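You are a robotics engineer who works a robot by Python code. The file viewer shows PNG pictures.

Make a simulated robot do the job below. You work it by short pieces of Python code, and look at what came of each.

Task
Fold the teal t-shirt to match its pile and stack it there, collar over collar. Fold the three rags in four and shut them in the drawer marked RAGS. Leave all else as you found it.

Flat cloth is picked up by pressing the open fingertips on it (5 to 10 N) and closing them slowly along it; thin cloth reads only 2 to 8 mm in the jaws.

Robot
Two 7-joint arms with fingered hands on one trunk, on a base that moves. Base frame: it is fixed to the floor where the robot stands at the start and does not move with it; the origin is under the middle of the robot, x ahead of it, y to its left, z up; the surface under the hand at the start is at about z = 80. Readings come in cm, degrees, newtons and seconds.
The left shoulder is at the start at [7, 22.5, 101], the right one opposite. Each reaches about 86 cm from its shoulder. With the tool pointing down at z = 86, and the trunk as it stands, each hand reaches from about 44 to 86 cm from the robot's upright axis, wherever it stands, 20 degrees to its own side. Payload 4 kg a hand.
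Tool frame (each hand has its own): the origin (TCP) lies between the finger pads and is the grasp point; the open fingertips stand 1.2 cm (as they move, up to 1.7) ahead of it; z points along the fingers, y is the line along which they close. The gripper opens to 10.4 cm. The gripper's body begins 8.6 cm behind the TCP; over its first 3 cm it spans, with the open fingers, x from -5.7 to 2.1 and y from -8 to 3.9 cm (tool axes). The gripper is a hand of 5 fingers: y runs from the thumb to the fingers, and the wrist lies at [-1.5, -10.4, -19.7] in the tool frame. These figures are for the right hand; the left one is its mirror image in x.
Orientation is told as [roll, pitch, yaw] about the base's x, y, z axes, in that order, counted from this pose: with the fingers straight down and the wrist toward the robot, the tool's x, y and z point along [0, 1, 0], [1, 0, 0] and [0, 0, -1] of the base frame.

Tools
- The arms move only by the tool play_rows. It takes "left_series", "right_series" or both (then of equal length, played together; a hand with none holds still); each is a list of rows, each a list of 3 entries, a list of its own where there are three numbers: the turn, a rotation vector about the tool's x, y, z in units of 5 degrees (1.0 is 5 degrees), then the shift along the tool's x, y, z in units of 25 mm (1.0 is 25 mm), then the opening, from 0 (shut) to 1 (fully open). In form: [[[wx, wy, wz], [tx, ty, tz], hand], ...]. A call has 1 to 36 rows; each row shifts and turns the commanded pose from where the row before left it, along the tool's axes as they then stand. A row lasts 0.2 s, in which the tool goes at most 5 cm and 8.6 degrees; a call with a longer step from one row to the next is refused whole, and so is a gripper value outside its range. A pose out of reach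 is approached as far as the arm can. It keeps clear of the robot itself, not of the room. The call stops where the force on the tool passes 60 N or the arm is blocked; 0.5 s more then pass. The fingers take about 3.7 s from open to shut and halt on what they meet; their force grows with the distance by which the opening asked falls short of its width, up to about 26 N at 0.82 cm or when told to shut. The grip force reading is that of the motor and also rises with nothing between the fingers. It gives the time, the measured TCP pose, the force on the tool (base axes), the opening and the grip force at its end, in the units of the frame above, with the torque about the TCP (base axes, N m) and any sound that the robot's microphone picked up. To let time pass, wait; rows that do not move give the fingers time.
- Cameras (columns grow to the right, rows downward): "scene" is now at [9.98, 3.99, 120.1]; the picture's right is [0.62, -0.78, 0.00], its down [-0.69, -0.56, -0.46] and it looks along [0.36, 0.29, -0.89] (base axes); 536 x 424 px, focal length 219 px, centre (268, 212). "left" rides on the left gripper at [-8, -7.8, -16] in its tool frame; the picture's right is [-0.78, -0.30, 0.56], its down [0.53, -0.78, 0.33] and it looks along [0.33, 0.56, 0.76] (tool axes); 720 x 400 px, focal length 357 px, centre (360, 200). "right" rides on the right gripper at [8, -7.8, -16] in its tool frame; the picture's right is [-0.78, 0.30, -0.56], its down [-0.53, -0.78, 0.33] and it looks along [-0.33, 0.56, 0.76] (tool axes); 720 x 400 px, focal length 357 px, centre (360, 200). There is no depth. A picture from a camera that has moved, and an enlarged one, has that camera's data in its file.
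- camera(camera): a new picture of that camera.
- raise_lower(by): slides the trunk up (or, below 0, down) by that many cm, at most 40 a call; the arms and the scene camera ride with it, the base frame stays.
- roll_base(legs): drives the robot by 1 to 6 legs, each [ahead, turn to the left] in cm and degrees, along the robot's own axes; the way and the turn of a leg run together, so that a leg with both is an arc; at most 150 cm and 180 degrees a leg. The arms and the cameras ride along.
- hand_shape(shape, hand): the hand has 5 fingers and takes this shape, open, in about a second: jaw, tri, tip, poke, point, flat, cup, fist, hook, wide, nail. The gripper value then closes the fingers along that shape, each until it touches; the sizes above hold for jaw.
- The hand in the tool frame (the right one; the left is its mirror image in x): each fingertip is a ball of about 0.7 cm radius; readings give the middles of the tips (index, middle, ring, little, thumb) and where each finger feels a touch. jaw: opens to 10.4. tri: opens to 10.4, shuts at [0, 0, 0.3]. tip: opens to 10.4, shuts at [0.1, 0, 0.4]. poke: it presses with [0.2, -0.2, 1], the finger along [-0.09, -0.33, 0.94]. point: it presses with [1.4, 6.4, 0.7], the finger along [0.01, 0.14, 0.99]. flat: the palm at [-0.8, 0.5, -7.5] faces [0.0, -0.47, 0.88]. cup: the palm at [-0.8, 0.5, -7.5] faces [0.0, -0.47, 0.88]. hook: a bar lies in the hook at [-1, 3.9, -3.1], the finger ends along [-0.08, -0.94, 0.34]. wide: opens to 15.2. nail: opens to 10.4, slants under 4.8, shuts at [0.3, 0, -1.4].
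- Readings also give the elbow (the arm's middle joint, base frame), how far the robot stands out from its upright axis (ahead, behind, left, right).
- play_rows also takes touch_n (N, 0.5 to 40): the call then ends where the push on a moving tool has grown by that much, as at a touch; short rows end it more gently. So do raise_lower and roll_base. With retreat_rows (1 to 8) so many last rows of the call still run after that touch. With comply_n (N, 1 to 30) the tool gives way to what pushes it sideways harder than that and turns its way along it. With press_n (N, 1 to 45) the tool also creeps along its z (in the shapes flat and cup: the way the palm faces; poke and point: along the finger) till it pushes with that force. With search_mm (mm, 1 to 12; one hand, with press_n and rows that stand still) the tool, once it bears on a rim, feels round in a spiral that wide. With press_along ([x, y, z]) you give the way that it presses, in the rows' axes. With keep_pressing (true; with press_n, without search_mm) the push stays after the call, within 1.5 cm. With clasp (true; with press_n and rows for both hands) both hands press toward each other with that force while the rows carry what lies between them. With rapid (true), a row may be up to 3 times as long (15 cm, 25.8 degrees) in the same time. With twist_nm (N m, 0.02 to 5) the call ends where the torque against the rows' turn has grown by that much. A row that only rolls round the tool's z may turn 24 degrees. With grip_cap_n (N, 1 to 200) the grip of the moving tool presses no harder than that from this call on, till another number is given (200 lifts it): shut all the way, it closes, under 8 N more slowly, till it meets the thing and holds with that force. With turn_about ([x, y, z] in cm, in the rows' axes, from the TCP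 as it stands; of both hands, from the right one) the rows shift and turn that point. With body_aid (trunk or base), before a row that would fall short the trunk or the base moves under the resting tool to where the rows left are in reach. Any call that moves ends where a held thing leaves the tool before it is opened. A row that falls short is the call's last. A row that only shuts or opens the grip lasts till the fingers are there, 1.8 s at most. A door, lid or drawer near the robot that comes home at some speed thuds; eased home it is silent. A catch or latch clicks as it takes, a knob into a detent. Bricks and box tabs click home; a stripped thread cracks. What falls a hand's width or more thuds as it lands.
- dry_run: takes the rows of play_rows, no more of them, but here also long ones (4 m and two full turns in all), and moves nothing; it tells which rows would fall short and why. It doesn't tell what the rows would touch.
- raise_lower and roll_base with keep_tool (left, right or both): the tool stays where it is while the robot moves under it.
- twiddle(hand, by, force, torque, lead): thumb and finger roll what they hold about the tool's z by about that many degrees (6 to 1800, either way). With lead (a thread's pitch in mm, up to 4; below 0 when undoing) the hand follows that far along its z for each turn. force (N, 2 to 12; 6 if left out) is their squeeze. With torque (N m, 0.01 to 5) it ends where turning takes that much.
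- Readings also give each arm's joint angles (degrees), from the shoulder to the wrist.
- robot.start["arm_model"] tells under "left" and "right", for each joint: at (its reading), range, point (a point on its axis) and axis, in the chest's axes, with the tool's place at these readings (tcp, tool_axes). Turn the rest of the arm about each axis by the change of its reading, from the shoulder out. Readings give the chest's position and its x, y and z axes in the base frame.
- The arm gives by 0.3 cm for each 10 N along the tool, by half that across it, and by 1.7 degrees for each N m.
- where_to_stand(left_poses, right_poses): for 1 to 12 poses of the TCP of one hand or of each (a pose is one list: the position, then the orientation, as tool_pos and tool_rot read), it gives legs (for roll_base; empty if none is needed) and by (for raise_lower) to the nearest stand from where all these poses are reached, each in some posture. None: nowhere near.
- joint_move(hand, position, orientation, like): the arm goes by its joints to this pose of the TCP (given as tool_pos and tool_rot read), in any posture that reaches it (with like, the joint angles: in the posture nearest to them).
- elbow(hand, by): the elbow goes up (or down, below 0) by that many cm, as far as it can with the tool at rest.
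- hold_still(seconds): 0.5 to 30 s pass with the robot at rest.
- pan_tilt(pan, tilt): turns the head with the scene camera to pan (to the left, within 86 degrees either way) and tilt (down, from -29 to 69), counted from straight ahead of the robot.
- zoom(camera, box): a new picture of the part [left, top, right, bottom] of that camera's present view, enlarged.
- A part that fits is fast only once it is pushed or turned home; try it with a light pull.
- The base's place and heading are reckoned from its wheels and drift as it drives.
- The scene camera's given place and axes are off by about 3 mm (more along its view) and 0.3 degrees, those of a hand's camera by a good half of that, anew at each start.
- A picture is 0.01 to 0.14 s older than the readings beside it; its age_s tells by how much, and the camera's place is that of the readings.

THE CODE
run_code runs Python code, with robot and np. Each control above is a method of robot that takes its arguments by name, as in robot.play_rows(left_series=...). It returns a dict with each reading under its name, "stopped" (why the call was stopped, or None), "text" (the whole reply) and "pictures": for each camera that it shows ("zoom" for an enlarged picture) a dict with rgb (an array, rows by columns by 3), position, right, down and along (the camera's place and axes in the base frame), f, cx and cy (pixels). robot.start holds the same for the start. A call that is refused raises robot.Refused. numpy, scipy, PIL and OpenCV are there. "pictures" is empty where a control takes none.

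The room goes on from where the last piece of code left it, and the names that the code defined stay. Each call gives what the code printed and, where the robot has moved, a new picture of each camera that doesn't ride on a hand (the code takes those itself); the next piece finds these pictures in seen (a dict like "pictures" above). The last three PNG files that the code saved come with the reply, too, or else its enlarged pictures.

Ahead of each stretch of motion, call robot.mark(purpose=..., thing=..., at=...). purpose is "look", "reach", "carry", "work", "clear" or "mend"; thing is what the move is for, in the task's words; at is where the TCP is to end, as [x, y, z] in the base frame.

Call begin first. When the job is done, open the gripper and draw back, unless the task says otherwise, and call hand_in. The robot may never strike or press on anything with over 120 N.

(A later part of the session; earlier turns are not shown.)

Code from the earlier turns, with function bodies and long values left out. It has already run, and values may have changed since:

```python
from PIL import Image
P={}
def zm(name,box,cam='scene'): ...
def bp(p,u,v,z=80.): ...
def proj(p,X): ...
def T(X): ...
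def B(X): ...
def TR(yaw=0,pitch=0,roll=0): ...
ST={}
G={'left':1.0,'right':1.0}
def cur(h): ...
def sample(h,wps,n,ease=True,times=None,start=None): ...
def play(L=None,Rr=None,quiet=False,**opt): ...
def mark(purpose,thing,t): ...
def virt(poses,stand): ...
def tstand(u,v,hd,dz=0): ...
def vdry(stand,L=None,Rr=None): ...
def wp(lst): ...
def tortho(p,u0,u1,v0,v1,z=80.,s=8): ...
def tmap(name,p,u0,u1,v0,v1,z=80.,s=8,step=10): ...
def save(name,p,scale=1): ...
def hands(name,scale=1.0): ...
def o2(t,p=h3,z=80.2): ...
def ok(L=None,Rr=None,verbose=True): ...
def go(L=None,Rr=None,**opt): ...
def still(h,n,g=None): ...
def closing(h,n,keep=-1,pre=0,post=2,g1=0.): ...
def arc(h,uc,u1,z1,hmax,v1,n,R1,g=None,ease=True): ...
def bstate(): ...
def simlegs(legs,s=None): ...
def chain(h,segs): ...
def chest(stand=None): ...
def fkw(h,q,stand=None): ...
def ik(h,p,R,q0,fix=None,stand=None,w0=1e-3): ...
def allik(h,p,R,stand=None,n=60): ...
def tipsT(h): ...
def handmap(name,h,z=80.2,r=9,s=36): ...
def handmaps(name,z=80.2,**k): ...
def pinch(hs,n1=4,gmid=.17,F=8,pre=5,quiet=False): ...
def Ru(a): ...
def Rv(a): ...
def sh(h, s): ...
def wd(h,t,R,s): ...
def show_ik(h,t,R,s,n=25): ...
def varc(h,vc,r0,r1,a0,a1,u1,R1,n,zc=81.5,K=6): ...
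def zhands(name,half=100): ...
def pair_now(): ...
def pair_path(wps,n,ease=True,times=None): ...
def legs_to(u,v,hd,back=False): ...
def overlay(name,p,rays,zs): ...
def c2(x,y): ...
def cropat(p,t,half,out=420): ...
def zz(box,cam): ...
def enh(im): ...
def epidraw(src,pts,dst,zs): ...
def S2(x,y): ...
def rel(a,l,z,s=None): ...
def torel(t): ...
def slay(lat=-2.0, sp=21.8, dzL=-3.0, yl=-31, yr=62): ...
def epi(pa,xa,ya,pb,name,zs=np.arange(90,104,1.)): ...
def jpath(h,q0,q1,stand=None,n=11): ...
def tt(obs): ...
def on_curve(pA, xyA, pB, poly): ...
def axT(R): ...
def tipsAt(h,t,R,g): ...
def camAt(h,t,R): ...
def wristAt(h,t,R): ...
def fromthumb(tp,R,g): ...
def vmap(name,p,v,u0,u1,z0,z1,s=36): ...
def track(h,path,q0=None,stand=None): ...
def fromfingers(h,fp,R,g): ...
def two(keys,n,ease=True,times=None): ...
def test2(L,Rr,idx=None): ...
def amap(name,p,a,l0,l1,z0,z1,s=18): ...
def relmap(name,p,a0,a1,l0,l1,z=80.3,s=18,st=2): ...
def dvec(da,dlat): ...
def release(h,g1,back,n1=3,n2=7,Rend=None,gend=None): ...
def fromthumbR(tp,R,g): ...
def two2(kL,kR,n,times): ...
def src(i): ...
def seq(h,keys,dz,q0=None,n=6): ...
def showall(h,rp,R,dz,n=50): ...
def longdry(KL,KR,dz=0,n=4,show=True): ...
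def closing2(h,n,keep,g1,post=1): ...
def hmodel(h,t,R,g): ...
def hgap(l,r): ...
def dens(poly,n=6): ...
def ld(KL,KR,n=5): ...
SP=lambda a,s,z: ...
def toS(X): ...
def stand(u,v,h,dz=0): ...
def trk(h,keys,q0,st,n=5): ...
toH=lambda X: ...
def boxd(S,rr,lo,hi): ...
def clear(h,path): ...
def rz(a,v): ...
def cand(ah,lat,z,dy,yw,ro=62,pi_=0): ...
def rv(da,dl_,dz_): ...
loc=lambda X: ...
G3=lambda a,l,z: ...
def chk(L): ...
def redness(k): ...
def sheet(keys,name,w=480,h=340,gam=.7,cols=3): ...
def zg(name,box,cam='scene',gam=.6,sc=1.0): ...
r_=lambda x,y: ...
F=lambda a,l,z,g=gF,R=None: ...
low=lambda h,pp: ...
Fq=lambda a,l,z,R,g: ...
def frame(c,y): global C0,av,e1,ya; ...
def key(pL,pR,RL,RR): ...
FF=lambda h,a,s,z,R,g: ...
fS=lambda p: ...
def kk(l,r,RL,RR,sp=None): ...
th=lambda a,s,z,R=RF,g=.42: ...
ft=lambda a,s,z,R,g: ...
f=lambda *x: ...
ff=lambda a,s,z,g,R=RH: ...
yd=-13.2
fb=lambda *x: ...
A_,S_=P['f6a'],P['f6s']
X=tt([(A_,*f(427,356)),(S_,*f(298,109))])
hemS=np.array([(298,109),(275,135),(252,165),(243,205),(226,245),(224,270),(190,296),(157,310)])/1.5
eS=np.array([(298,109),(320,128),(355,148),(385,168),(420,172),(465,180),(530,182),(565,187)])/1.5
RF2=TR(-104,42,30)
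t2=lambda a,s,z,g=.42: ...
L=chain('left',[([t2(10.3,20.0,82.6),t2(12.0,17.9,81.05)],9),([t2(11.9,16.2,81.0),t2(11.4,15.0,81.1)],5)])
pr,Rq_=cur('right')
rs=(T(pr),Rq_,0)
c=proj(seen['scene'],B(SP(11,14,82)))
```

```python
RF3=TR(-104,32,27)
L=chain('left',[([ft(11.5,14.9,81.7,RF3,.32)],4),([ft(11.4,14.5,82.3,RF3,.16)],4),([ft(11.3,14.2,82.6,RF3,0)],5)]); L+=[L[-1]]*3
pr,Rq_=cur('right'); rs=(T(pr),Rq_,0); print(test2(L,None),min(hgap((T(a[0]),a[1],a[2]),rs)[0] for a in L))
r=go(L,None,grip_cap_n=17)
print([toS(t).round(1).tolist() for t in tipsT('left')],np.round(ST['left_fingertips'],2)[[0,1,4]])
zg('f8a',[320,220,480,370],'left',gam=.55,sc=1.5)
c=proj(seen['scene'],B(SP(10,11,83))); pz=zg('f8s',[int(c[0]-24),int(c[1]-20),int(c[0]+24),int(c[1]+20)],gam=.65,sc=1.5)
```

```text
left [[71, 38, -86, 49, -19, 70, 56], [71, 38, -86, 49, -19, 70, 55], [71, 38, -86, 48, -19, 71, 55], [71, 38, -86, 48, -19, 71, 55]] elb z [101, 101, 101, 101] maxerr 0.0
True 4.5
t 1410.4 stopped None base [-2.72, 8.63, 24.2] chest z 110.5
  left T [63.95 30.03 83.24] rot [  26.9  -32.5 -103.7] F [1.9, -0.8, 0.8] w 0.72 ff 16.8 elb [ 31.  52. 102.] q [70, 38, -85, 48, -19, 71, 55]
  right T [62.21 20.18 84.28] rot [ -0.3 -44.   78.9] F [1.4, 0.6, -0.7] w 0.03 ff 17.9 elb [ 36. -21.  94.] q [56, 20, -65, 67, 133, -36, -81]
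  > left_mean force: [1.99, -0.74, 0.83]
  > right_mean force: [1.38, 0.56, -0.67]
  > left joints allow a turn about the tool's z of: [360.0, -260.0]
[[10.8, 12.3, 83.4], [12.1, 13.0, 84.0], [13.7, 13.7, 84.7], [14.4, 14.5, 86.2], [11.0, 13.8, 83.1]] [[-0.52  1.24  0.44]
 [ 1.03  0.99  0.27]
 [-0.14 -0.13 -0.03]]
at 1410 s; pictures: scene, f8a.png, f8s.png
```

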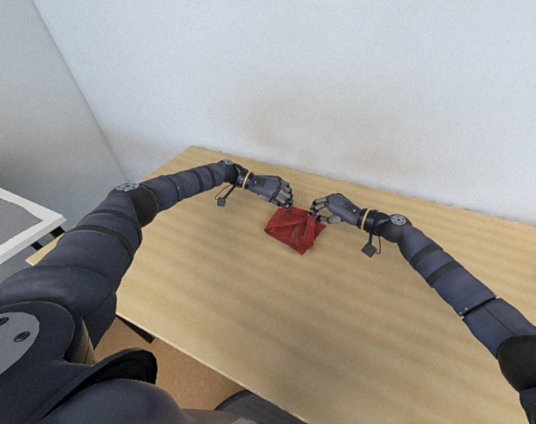

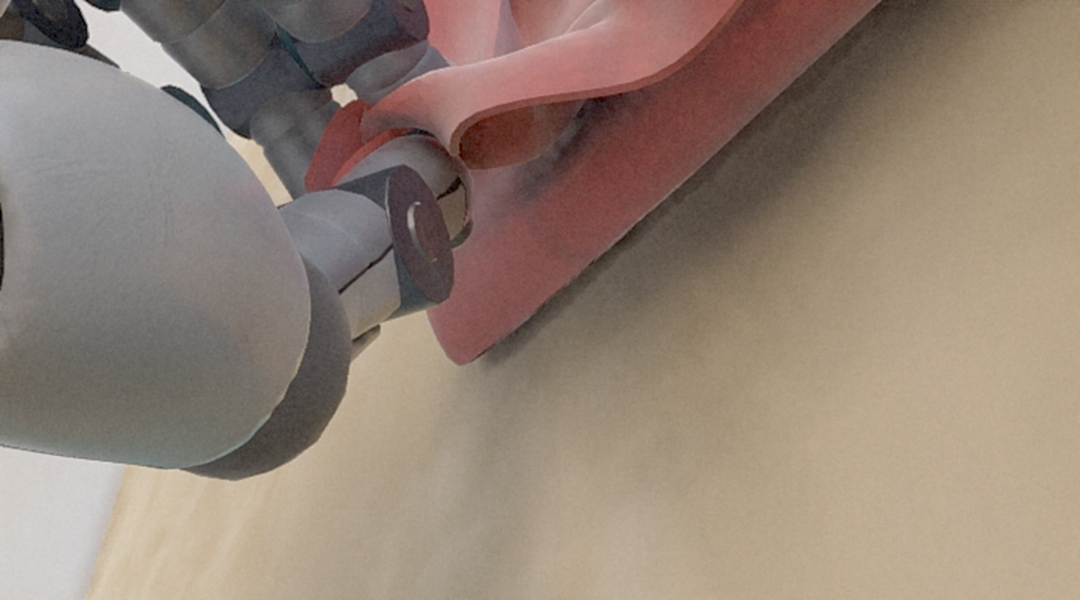

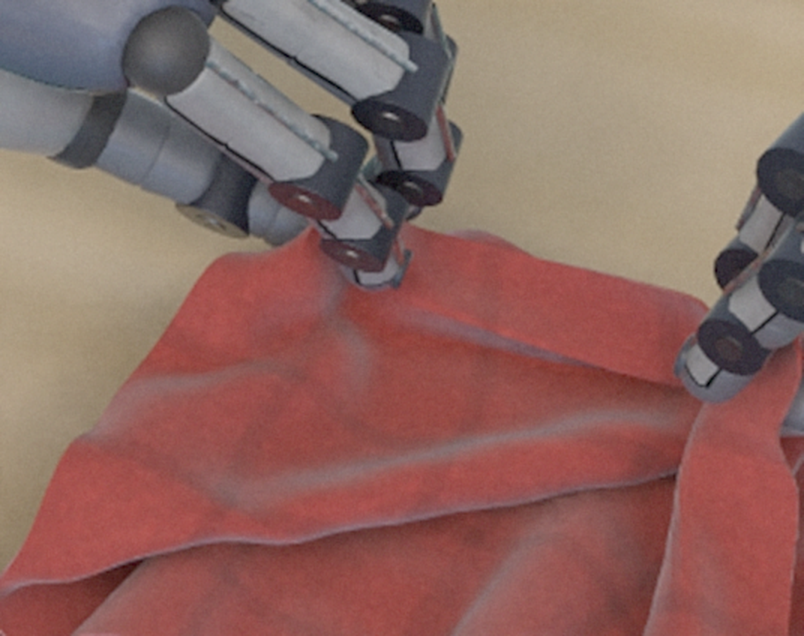

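```python
RE=TR(-143,-20,8)
mark('work','red rag',SP(2.0,1.8,83.2))
L=sample('left',[(SP(9.8,11.6,86.4),TR(-106,24,24),0),(SP(6.6,7.6,88.0),TR(-113,9,19),0),(SP(3.8,4.2,86.0),TR(-129,-7,13),0),(SP(2.0,1.9,83.4),RE,0)],20)
Rr=sample('right',[(SP(11.6,3.5,84.2),TR(yd+92,44,0),0),(SP(11.9,1.0,82.8),TR(yd+92,44,0),0)],20,times=[1,3])
print(test2(L,Rr),[hgap((T(a[0]),a[1],0),(T(b[0]),b[1],0))[0] for a,b in zip(L,Rr)][::2],low('left',L))
r=go(L,Rr)
print(np.round(ST['left_fingertips'],2)[[0,1,4]],[toS(t).round(1).tolist() for t in tipsT('left')])
zg('f9a',[260,130,620,400],'left',gam=.6,sc=1.5)
zg('f9b',[60,40,480,380],'right',gam=.6,sc=1.2)
c=proj(seen['scene'],B(SP(7,6,82))); pz=zg('f9s',[int(c[0]-36),int(c[1]-30),int(c[0]+36),int(c[1]+30)],gam=.65,sc=1.5)
```

```text
left [[84, 42, -94, 68, -32, 64, 70], [93, 38, -103, 79, -46, 65, 79], [98, 30, -109, 86, -57, 67, 81], [99, 27, -112, 89, -63, 66, 82]] elb z [107, 111, 113, 114] maxerr 0.0
right [[56, 20, -65, 67, 134, -36, -81], [55, 21, -64, 68, 134, -36, -81], [54, 22, -63, 68, 134, -37, -83], [53, 23, -63, 68, 135, -38, -84]] elb z [93, 93, 92, 92] maxerr 0.0
True [np.float64(6.6), np.float64(5.9), np.float64(4.3), np.float64(2.5), np.float64(1.6), np.float64(1.0), np.float64(1.8), np.float64(3.4), np.float64(5.0), np.float64(5.9)] 82.0
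t 1414.9 stopped None base [-2.72, 8.63, 24.2] chest z 110.5
  left T [52.56 20.65 83.32] rot [   7.9   20.4 -143.3] F [3.0, 1.5, 0.5] w 0.49 ff 17.2 elb [ 36.  47. 115.] q [100, 26, -114, 88, -62, 65, 82]
  right T [61.64 17.64 82.75] rot [ -0.1 -44.   79. ] F [-2.5, 0.4, 0.4] w 0.02 ff 18.0 elb [ 35. -23.  92.] q [53, 22, -62, 68, 134, -38, -83]
  > left joints allow a turn about the tool's z of: [230.0, -50.0]
  > right joints allow a turn about the tool's z of: [60.0, -100.0]
[[-0.54  1.08  0.46]
 [ 1.11  0.84  0.32]
 [-0.14 -0.13 -0.03]] [[1.3, 1.6, 82.4], [2.6, 0.6, 82.9], [3.9, -0.3, 83.5], [4.4, -1.6, 84.7], [2.1, 2.1, 83.4]]
at 1415 s; pictures: scene, f9a.png, f9b.png, f9s.png
```

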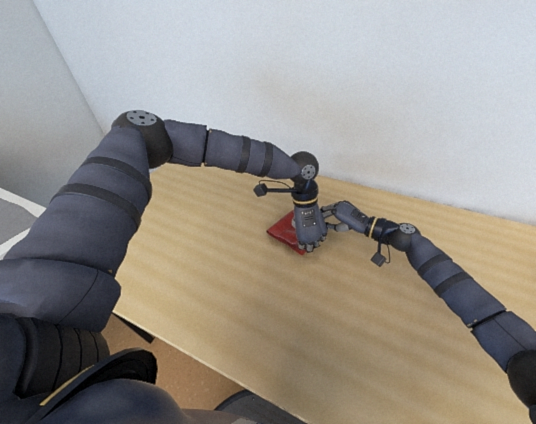

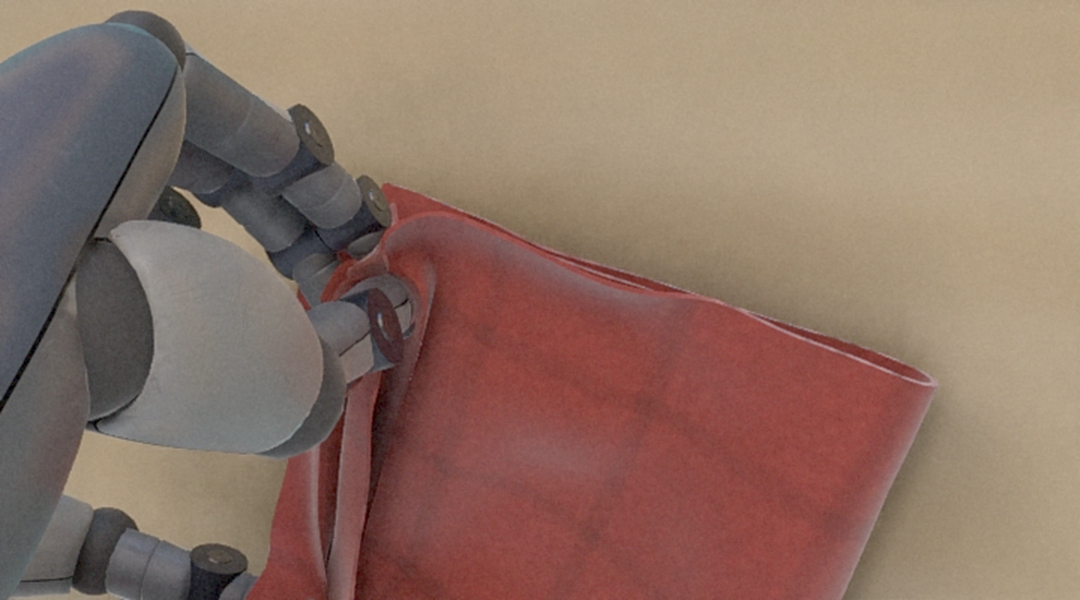

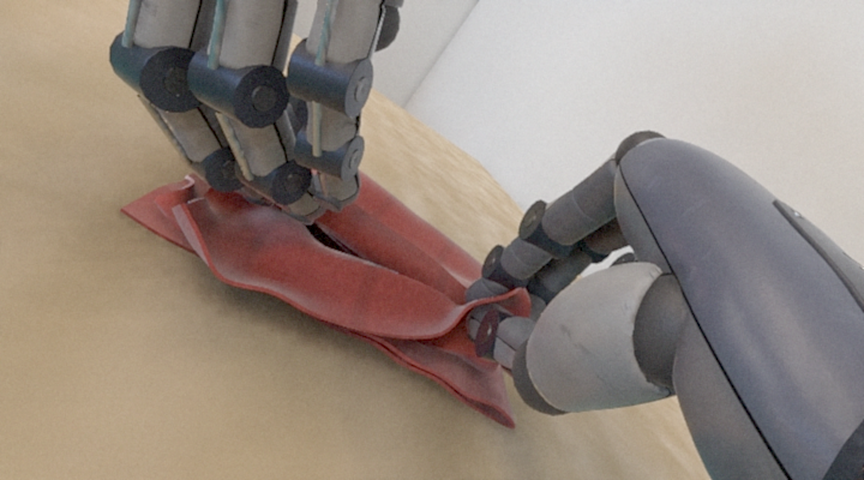

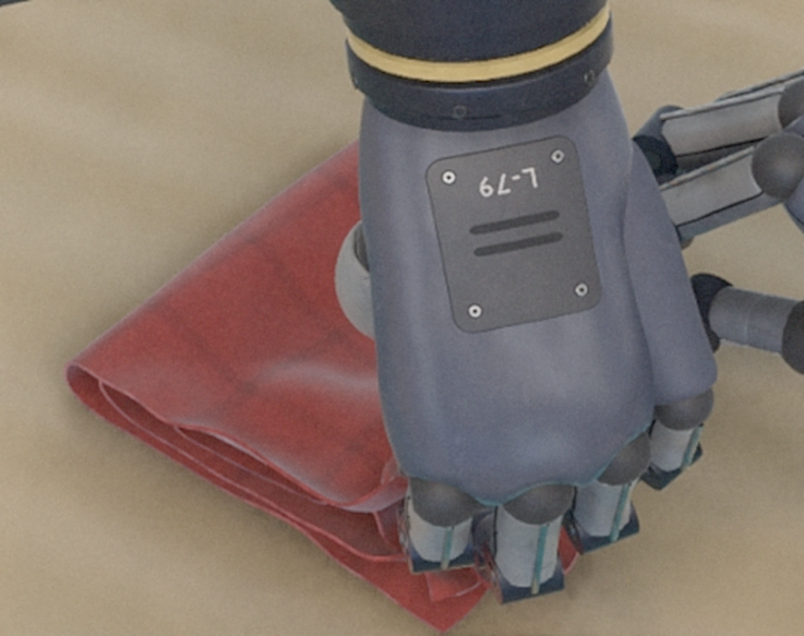

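```python
RR5=TR(yd+92,44,0); tr_=T(cur('right')[0])
Ra,Rb,Rc=TR(-136,-20,7),TR(-124,-10,7),TR(-114,-3,8)
L=chain('left',[([ft(2.4,2.6,83.3,Ra,.24)],6),([ft(2.6,2.8,82.8,Rb,.28)],3),([ft(1.6,1.0,82.6,Rb,.28),ft(0.3,-1.2,82.4,Rc,.28)],6),([(SP(-1.5,-3.6,85.5),Rc,.28),(SP(-1.5,2,90),TR(-106,2,10),.34)],8)])
Rr=chain('right',[([(tr_+axT(RR5)[:,1]*.75,RR5,.2)],6),([(SP(12.0,-4.2,83.9),RR5,.2)],8),([(SP(11.5,-4.5,89.5),TR(yd+86,30,0),.3)],9)])
print(test2(L,Rr),min(hgap((T(a[0]),a[1],a[2]),(T(b[0]),b[1],b[2]))[0] for a,b in zip(L,Rr)),low('left',L),low('right',Rr))
mark('clear','red rag',SP(-1.5,2,90))
r=go(L,Rr)
zg('g1b',[40,120,400,400],'right',gam=.65,sc=1.3)
zg('g1a',[300,200,660,400],'left',gam=.65,sc=1.3)
c=proj(seen['scene'],B(SP(7,6,81))); pz=zg('g1s',[int(c[0]-38),int(c[1]-30),int(c[0]+38),int(c[1]+30)],gam=.65,sc=1.5)
```

```text
left [[101, 26, -115, 91, -62, 62, 91], [97, 29, -113, 92, -55, 54, 101], [100, 34, -111, 99, -53, 50, 109], [103, 45, -109, 101, -50, 52, 107]] elb z [115, 113, 114, 115] maxerr 0.0
right [[54, 22, -63, 68, 133, -37, -82], [52, 28, -61, 74, 135, -39, -82], [60, 35, -70, 82, 129, -33, -67], [74, 37, -83, 89, 118, -27, -45]] elb z [92, 92, 97, 103] maxerr 0.01
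True 4.9 80.9 81.0
t 1419.9 stopped None base [-2.72, 8.63, 24.2] chest z 110.62
  left T [48.84 21.63 90.05] rot [  10.    -2.2 -106.1] F [-0.8, -1.4, 0.6] w 3.37 ff 0.0 elb [ 29.  55. 115.] q [103, 45, -109, 101, -49, 52, 107]
  right T [60.34 12.13 89.52] rot [  0.  -30.   72.6] F [1.8, 1.1, 0.5] w 2.87 ff 0.2 elb [ 36. -30. 104.] q [74, 37, -83, 88, 119, -27, -46]
  > left joints allow a turn about the tool's z of: [300.0, -40.0]
  > right joints allow a turn about the tool's z of: [10.0, -140.0]
at 1420 s; pictures: scene, g1b.png, g1a.png, g1s.png
```

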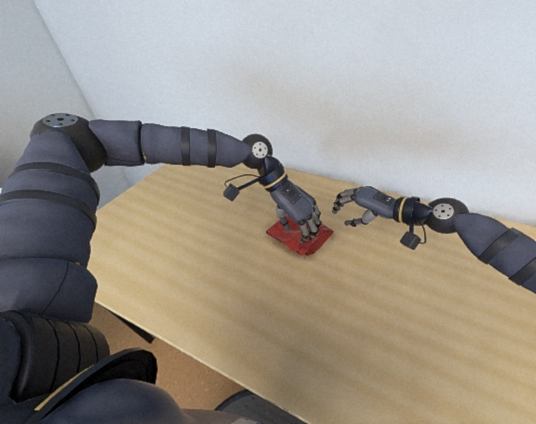

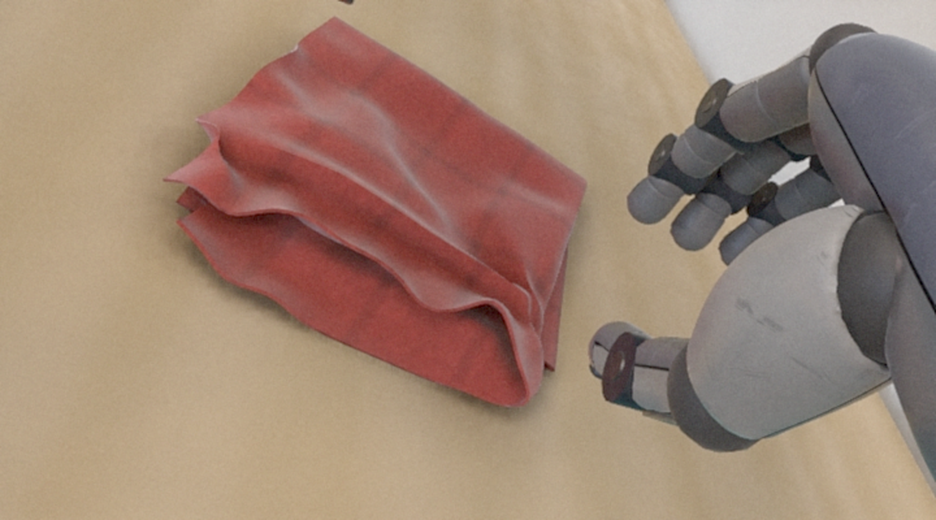

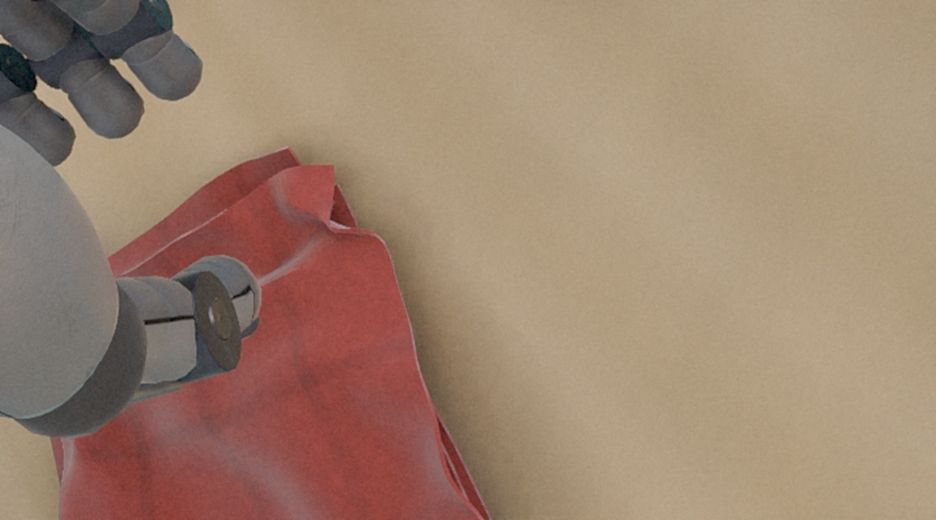

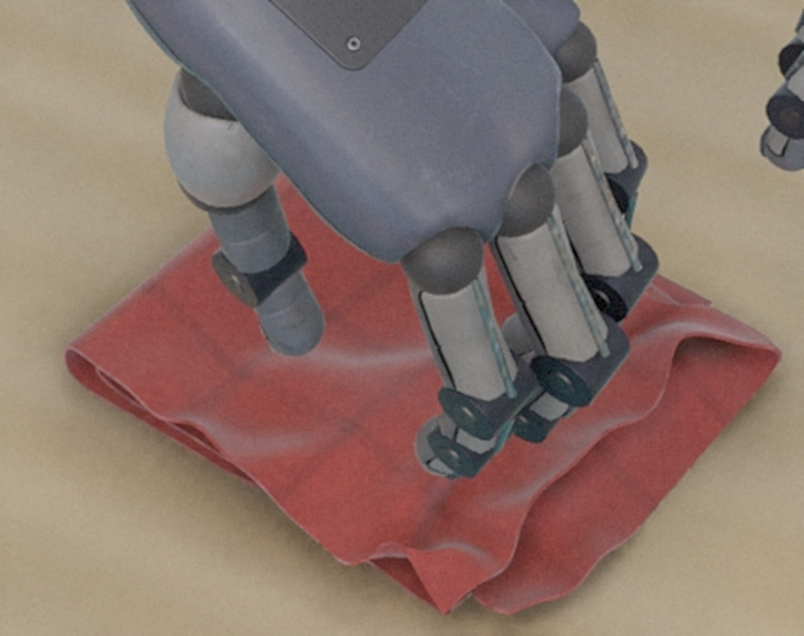

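```python
A_,B_,S_=P['g1a'],P['g1b'],P['g1s']; fb=lambda *x: tuple(np.array(x)/1.3)
for nm,o in [('H',[(B_,*fb(335,17)),(S_,*f(66,352))]),('FR',[(B_,*fb(554,370)),(S_,*f(712,302))]),('K',[(B_,*fb(525,405)),(S_,*f(780,353))]),('Ni',[(B_,*fb(178,221)),(S_,*f(508,613)),(A_,*fb(289,148))]),('No',[(B_,*fb(164,181)),(S_,*f(447,613)),(A_,*fb(333,166))])]:
    X=tt(o); print(nm,X[0].round(1),toS(X[0]),np.round(X[1],0).tolist())
X=T(bp(B_,*fb(586,180),80.9)); print('M',X.round(1),toS(X)); X=T(bp(B_,*fb(177,201),80.2)); print('NRb',toS(X))
tmap('g1m',B_,44,72,10,38,81,26,2)
```

```text
H [52.7 32.  81.3] [-0.24 13.02 81.31] [[3.0, -1.0], [-0.0, 5.0]]
FR [64.1 15.6 79.7] [14.55 -0.31 79.75] [[4.0, -2.0], [-0.0, 5.0]]
K [61.9 13.2 80.7] [12.96 -3.13 80.7 ] [[6.0, -3.0], [-0.0, 7.0]]
Ni [49.9 17.5 80.9] [ 0.33 -1.69 80.92] [[10.0, -4.0], [5.0, 4.0], [6.0, -2.0]]
No [49.2 19.  80.9] [-0.7  -0.41 80.87] [[11.0, -3.0], [4.0, 4.0], [6.0, -3.0]]
M [67.1 27.6 80.9] [14.73 11.97 80.9 ]
NRb [-0.36 -0.7  80.2 ]
at 1420 s; pictures: g1m.png
```

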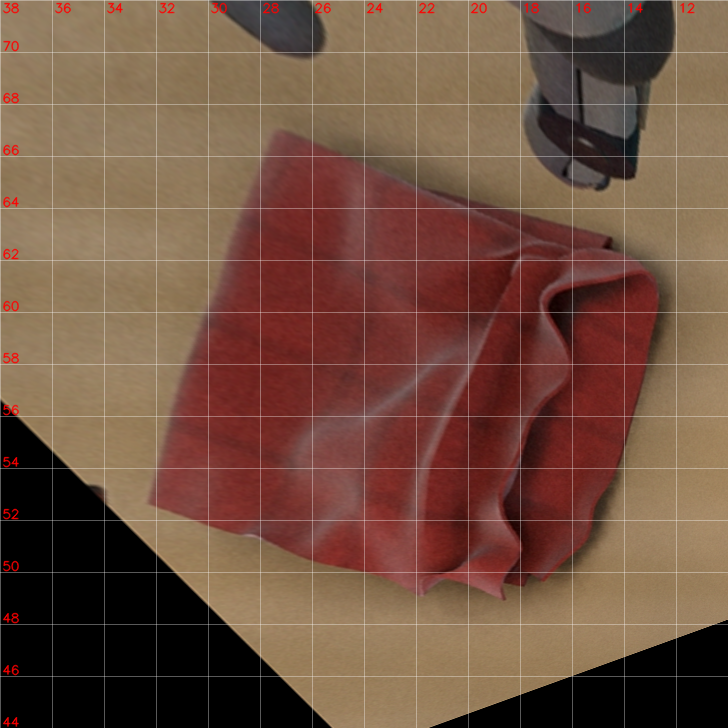

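```python
K0=np.array([52.7,32.2,0]); K1=np.array([66.9,27.7,0]); ca=(K1-K0)/np.linalg.norm(K1-K0); cn=np.array([-ca[1],ca[0],0]); cyaw=np.degrees(np.arctan2(ca[1],ca[0])); print(cyaw,np.linalg.norm(K1-K0))
RLp=TR(cyaw-90,5,13); RRp=TR(cyaw+87,-2.2,0)
gl=K0+2.3*ca-0.7*cn+[0,0,82.5]; gr=K1-2.8*ca-0.7*cn+[0,0,82.4]
print(gl,gr,hgap((gl,RLp,.46),(gr,RRp,.46)),hgap((gl,RLp,0),(gr,RRp,0)))
L=sample('left',[((52.3,27.5,89.3),TR(-107,4,12),.42),(gl+[0,0,3.8],RLp,.46)],12)
Rr=sample('right',[((62.8,21,89.6),TR(71,13,0),.38),(gr+[0,0,3.8],RRp,.46)],12)
print(test2(L,Rr),min(hgap((T(a[0]),a[1],a[2]),(T(b[0]),b[1],b[2]))[0] for a,b in zip(L,Rr)))
L2=sample('left',[(gl-[0,0,1.2],RLp,.46)],4,start=L[-1]); R2=sample('right',[(gr-[0,0,1.2],RRp,.46)],4,start=Rr[-1]); print(test2(L+L2,Rr+R2,[15]))
```

```text
-17.583481877766463 14.895972610071492
[54.68 30.84 82.5 ] [64.02 27.88 82.4 ] (np.float64(3.4), np.int64(24), np.int64(32)) (np.float64(3.6), np.int64(24), np.int64(32))
left [[101, 48, -108, 97, -47, 56, 99], [98, 49, -106, 91, -45, 59, 92], [95, 49, -105, 85, -43, 62, 85], [93, 49, -105, 83, -42, 62, 83]] elb z [114, 113, 111, 111] maxerr 0.0
right [[85, 26, -94, 80, 112, -29, -30], [91, 12, -98, 67, 110, -37, -22], [90, -4, -100, 46, 112, -47, -23], [89, -10, -101, 37, 112, -51, -26]] elb z [107, 110, 110, 109] maxerr 0.01
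True 3.4
left [[88, 48, -106, 80, -43, 59, 78]] elb z [109] maxerr 0.0
right [[84, -11, -101, 33, 112, -48, -29]] elb z [106] maxerr 0.01
True
at 1420 s; pictures: scene
```

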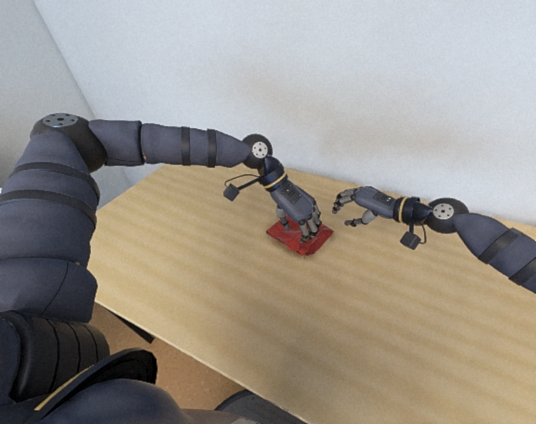

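```python
mark('reach','red rag',gr)
r=go(L,Rr)
a=handmap(None,'left',81.2,r=10,s=30); b=handmap(None,'right',81.2,r=10,s=30)
Image.fromarray(np.hstack([a,b])).save('g2m.png')
print(tipsT('left').round(1),tipsT('right').round(1))
```

```text
t 1422.7 stopped None base [-2.72, 8.63, 24.2] chest z 110.51
  left T [54.72 30.84 86.32] rot [  12.7   -4.9 -107.3] F [-0.6, 0.9, 1.6] w 4.6 ff 0.0 elb [ 28.  57. 112.] q [94, 49, -106, 83, -42, 62, 83]
  right T [63.97 27.94 86.21] rot [ 0.   2.1 69.5] F [0.7, 0.9, 0.5] w 4.55 ff 0.1 elb [ 41.  -4. 109.] q [88, -9, -98, 38, 109, -52, -25]
  > left joints allow a turn about the tool's z of: [290.0, -50.0]
  > right joints allow a turn about the tool's z of: [60.0, -10.0]
[[53.3 28.1 86. ]
 [54.9 27.5 86.4]
 [56.4 27.1 87.1]
 [57.4 26.7 88.7]
 [55.6 33.8 85.8]] [[64.5 30.9 85.6]
 [66.1 30.5 85.7]
 [67.7 29.9 86.1]
 [69.1 29.5 87.3]
 [62.8 24.9 86. ]]
at 1423 s; pictures: scene, g2m.png
```

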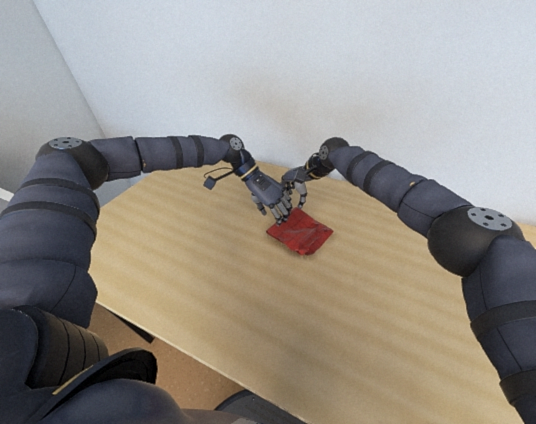

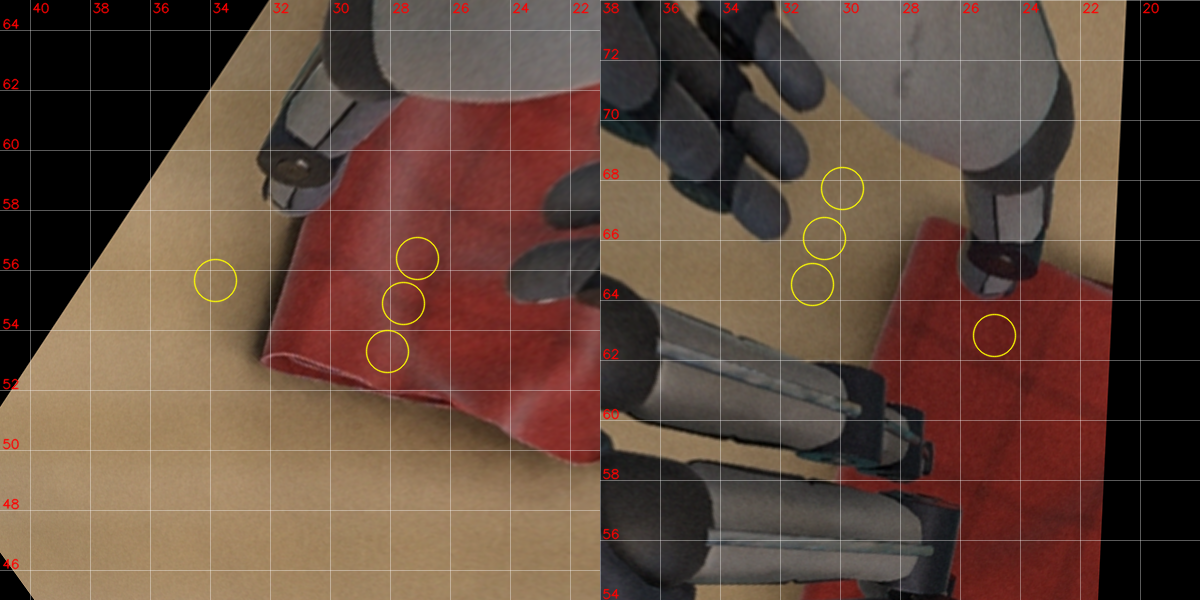

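```python
import inspect
hands('n0')
p=robot.camera(camera='scene')['pictures']['scene']
c=proj(p,B([58,26,82])); pz=zm('n0s',[int(c[0]-40),int(c[1]-32),int(c[0]+40),int(c[1]+32)])
print(tipsT('left').round(1),tipsT('right').round(1))
```

```text
[[53.3 28.1 86. ]
 [54.9 27.5 86.4]
 [56.4 27.1 87.1]
 [57.4 26.7 88.7]
 [55.6 33.8 85.8]] [[64.5 30.9 85.6]
 [66.1 30.5 85.7]
 [67.7 29.9 86.1]
 [69.1 29.5 87.3]
 [62.8 24.9 86. ]]
at 1423 s; pictures: n0.png, n0s.png
```

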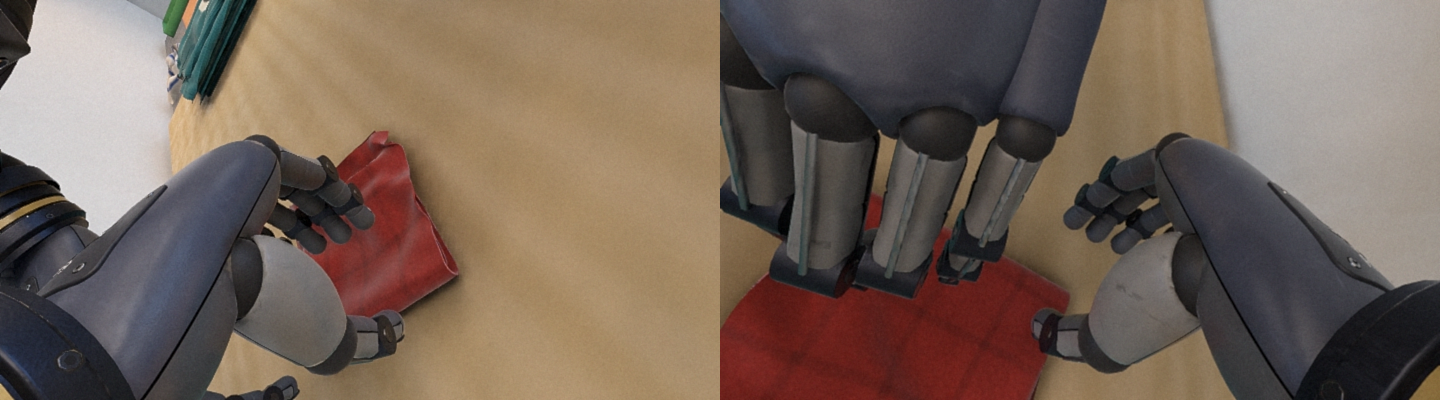

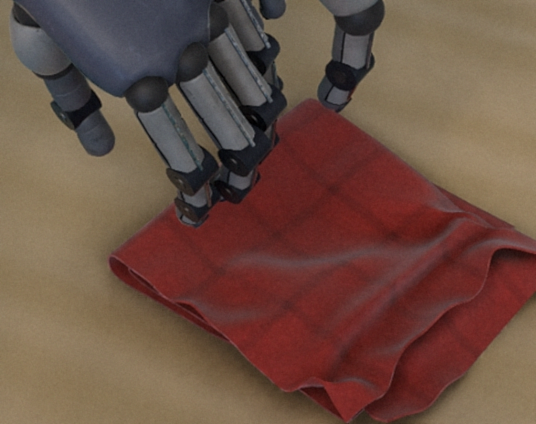

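```python
gl=np.array([55.05,30.72,82.5]); gr=np.array([63.92,27.6,82.4])
L=sample('left',[(gl,RLp,.46)],5); Rr=sample('right',[(gr,RRp,.46)],5)
print(min(hgap((T(a[0]),a[1],a[2]),(T(b[0]),b[1],b[2]))[0] for a,b in zip(L,Rr)), hgap((gl-.7*cn*0,RLp,0),(gr,RRp,0))[0])
r=go(L,Rr,quiet=True)
r=play(still('left',5),still('right',5),press_n=7,keep_pressing=True,quiet=True)
print(tipsT('left').round(1),tipsT('right').round(1))
r=play(closing2('left',5,0.7,.27),closing2('right',5,-0.7,.27),press_n=6,keep_pressing=True)
print(tipsT('left').round(1),tipsT('right').round(1))
a=zz([250,150,500,380],'left'); b=zz([230,150,480,380],'right')
Image.fromarray(np.hstack([a['rgb'],b['rgb']])).save('n1.png')
c=proj(seen['scene'],B([58,26,82])); pz=zm('n1s',[int(c[0]-34),int(c[1]-27),int(c[0]+34),int(c[1]+27)])
```

```text
3.1 3.2
[[53.8 27.8 81.3]
 [55.4 27.3 81.7]
 [56.9 26.8 82.4]
 [57.9 26.4 84. ]
 [56.2 33.5 81. ]] [[64.5 30.5 81. ]
 [66.  30.1 81.1]
 [67.6 29.5 81.5]
 [69.1 29.1 82.7]
 [62.8 24.5 81.3]]
t 1427.2 stopped None base [-2.72, 8.63, 24.2] chest z 110.38
  left T [54.97 29.82 81.45] rot [  13.3   -5.2 -107.8] F [-1.3, 1.9, 6.6] w 2.1 ff 1.7 elb [ 29.  56. 109.] q [88, 46, -106, 80, -42, 58, 79]
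  right T [63.64 26.86 81.07] rot [-0.1  2.  69.6] F [0.3, 1.5, 1.7] w 2.11 ff 4.5 elb [ 41.  -5. 106.] q [82, -8, -95, 39, 103, -49, -26]
  > left_still pressing with: 6
  > right_still pressing with: 6
  > right_touch: [[0.95, 1.18, 1.06], -, -, -, -]
  > left joints allow a turn about the tool's z of: [310.0, -60.0]
  > right joints allow a turn about the tool's z of: [70.0, -10.0]
[[54.2 28.7 81.2]
 [55.5 27.8 81.6]
 [57.1 27.8 82.2]
 [58.1 27.5 83.8]
 [55.5 31.2 81.1]] [[63.5 28.1 80.9]
 [65.3 28.1 80.8]
 [66.7 27.3 81. ]
 [68.3 27.  82.2]
 [63.4 26.4 81.2]]
at 1428 s; pictures: scene, n1.png, n1s.png
```

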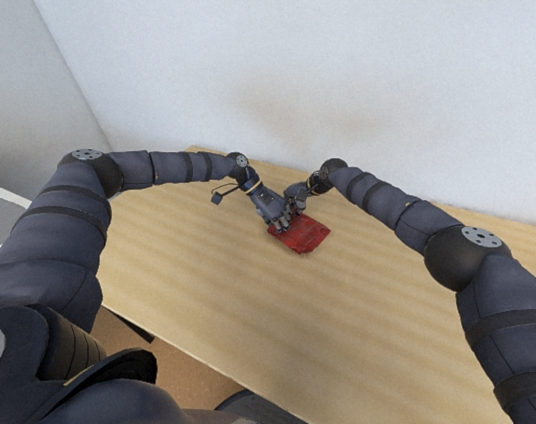

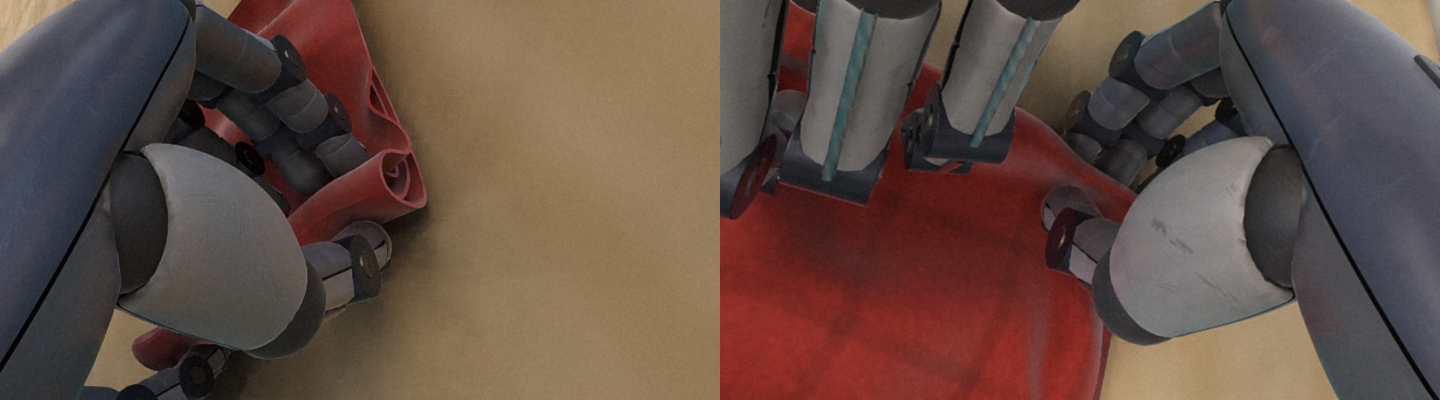

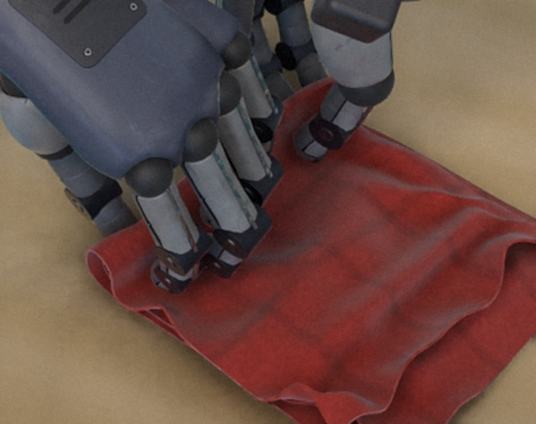

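```python
G['left']=ST['left_gripper_width']/10.4; G['right']=ST['right_gripper_width']/10.4
print(G)
r=play(closing2('left',5,0.2,0,post=2),closing2('right',5,-0.25,0,post=2),press_n=5)
print(ST['left_gripper_width'],ST['right_gripper_width'],np.round(ST['left_fingertips'],2)[[0,1,4]],np.round(ST['right_fingertips'],2)[[0,1,4]])
pl=T(cur('left')[0]); pr=T(cur('right')[0]); print(pl,pr,np.linalg.norm(pl-pr))
a=zz([300,180,500,340],'left'); b=zz([260,170,460,330],'right')
Image.fromarray(np.hstack([a['rgb'],b['rgb']])).save('n2.png')
c=proj(seen['scene'],B([58,25,82])); pz=zm('n2s',[int(c[0]-34),int(c[1]-27),int(c[0]+34),int(c[1]+27)])
```

```text
{'left': 0.20192307692307693, 'right': 0.20288461538461536}
t 1429.6 stopped None base [-2.72, 8.63, 24.2] chest z 110.38
  left T [54.95 29.62 81.55] rot [  13.2   -5.1 -107.7] F [0.6, 1.2, 4.9] w 0.93 ff 16.8 elb [ 29.  56. 109.] q [88, 46, -106, 80, -43, 58, 79]
  right T [63.6  26.69 81.2 ] rot [-0.1  1.9 69.5] F [-1.0, 0.4, 5.5] w 0.78 ff 17.8 elb [ 41.  -5. 106.] q [82, -7, -95, 40, 103, -49, -25]
  > left_mean force: [0.03, 0.86, 5.17]
  > right_mean force: [-0.36, 0.66, 5.26]
  > right_touch: [[0.93, 1.09, 1.17], -, -, -, -]
  > left joints allow a turn about the tool's z of: [310.0, -60.0]
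  > right joints allow a turn about the tool's z of: [70.0, -10.0]
0.93 0.78 [[-0.56  1.1   0.27]
 [ 1.09  1.04  0.3 ]
 [-0.12 -0.52  0.11]] [[ 0.61  1.18  0.47]
 [-1.12  1.03  0.26]
 [ 0.09 -0.41  0.08]]
[54.95 29.62 81.55] [63.6  26.69 81.2 ] 9.135042419168057
at 1430 s; pictures: scene, n2.png, n2s.png
```

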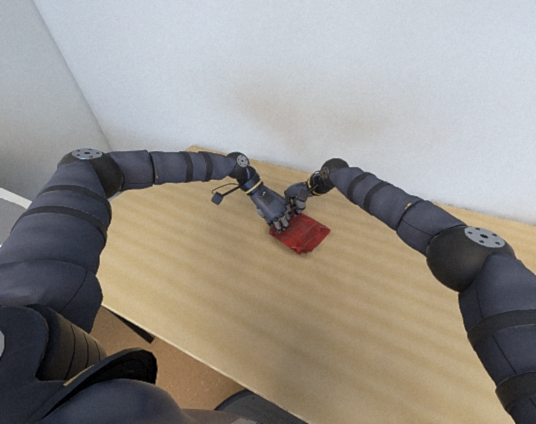

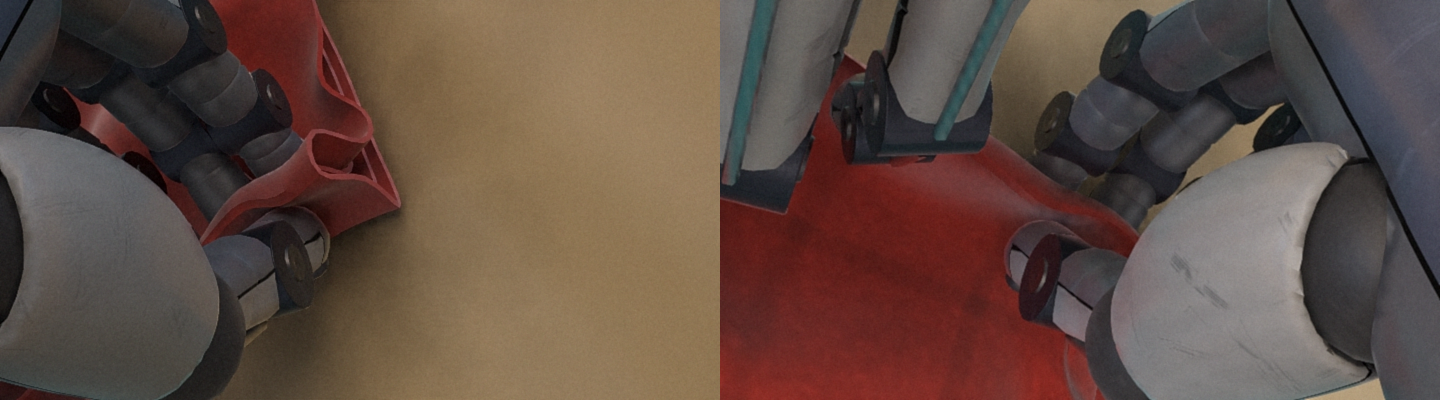

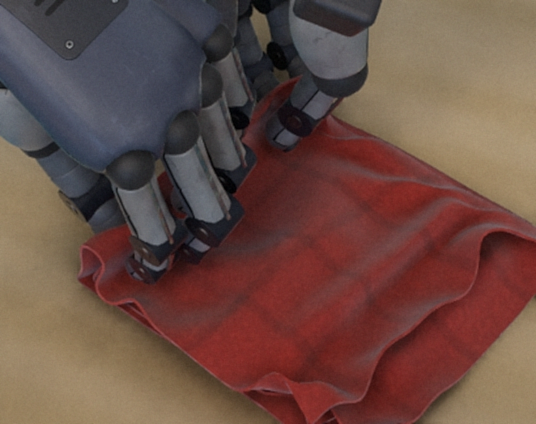

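View m6.png

```text
The path m6.png is not an absolute path, it should start with `/`. Maybe you meant /m6.png?
```

```python
import os
print(os.getcwd())
z=zz([370,200,430,250],'left')
a=np.array(Image.open('m6.png')); b=np.array(Image.open('m7.png'))
Image.fromarray(np.vstack([a,b])).save('cmp.png')
Image.fromarray(z['rgb']).resize((1080,600),Image.LANCZOS).save('n2z.png')
```

```text
/workdir/runs/start0
at 1430 s; pictures: cmp.png, n2z.png
```

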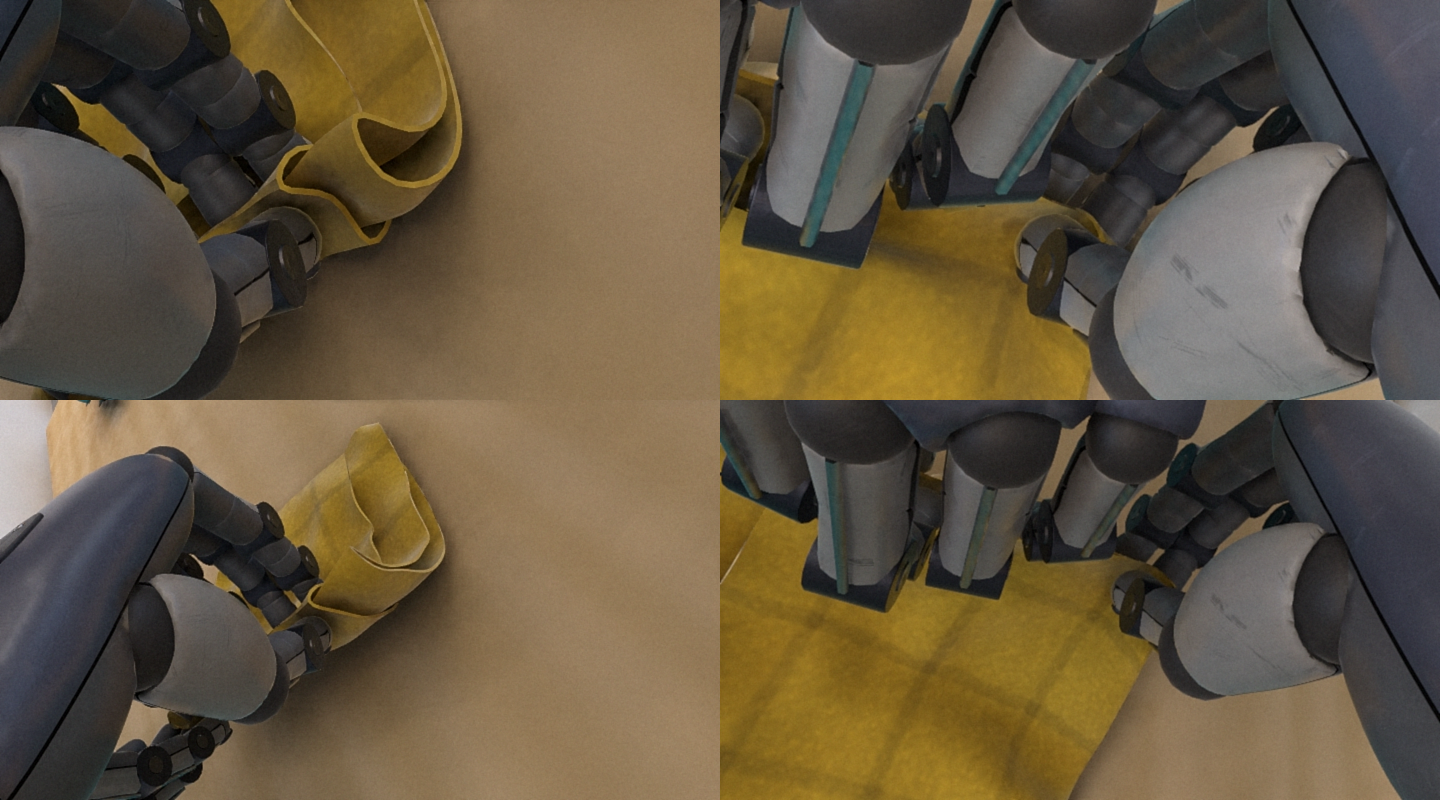

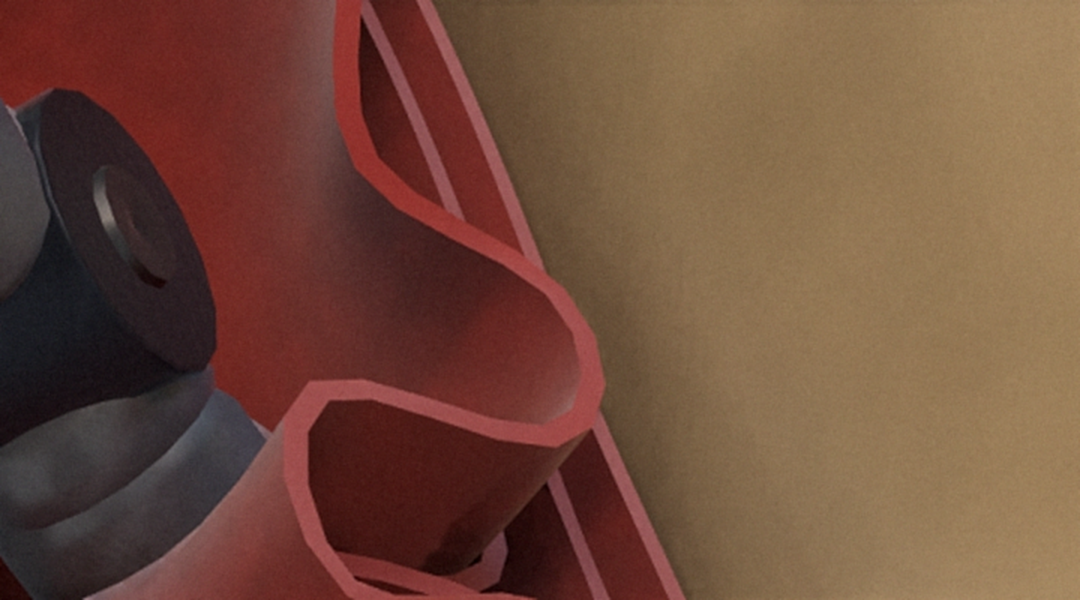

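```python
mark('carry','red rag',(-0.5,-57.5,69.8))
d=np.array([0,0,4.5])-0.8*cn
L=sample('left',[(pl+d,TR(cyaw-90,3,13),0)],6); Rr=sample('right',[(pr+d+[0,0,.3]+.15*ca,TR(cyaw+87,-2,0),0)],6)
print(ca,cn)
r=go(L,Rr)
a=zz([250,100,560,400],'left'); b=zz([150,150,480,400],'right')
Image.fromarray(np.hstack([a['rgb'],b['rgb']])).save('n3.png')
c=proj(seen['scene'],B([58,24,82])); pz=zm('n3s',[int(c[0]-36),int(c[1]-30),int(c[0]+44),int(c[1]+34)])
zm('n3a',[340,150,500,300],'left')
```

```text
[ 0.95 -0.3   0.  ] [0.3  0.95 0.  ]
t 1431.8 stopped None base [-2.72, 8.63, 24.2] chest z 110.37
  left T [54.77 28.87 85.8 ] rot [  13.1   -3.2 -107.8] F [-0.1, -0.5, -1.3] w 0.43 ff 16.8 elb [ 29.  56. 112.] q [94, 47, -106, 85, -45, 60, 86]
  right T [63.53 25.8  85.67] rot [ 0.2  2.3 69.5] F [-1.0, 0.1, 0.1] w 0.49 ff 18.0 elb [ 41.  -7. 108.] q [87, -4, -94, 46, 102, -52, -22]
  > left joints allow a turn about the tool's z of: [290.0, -50.0]
  > right joints allow a turn about the tool's z of: [80.0, -20.0]
at 1432 s; pictures: scene, n3.png, n3s.png, n3a.png
```

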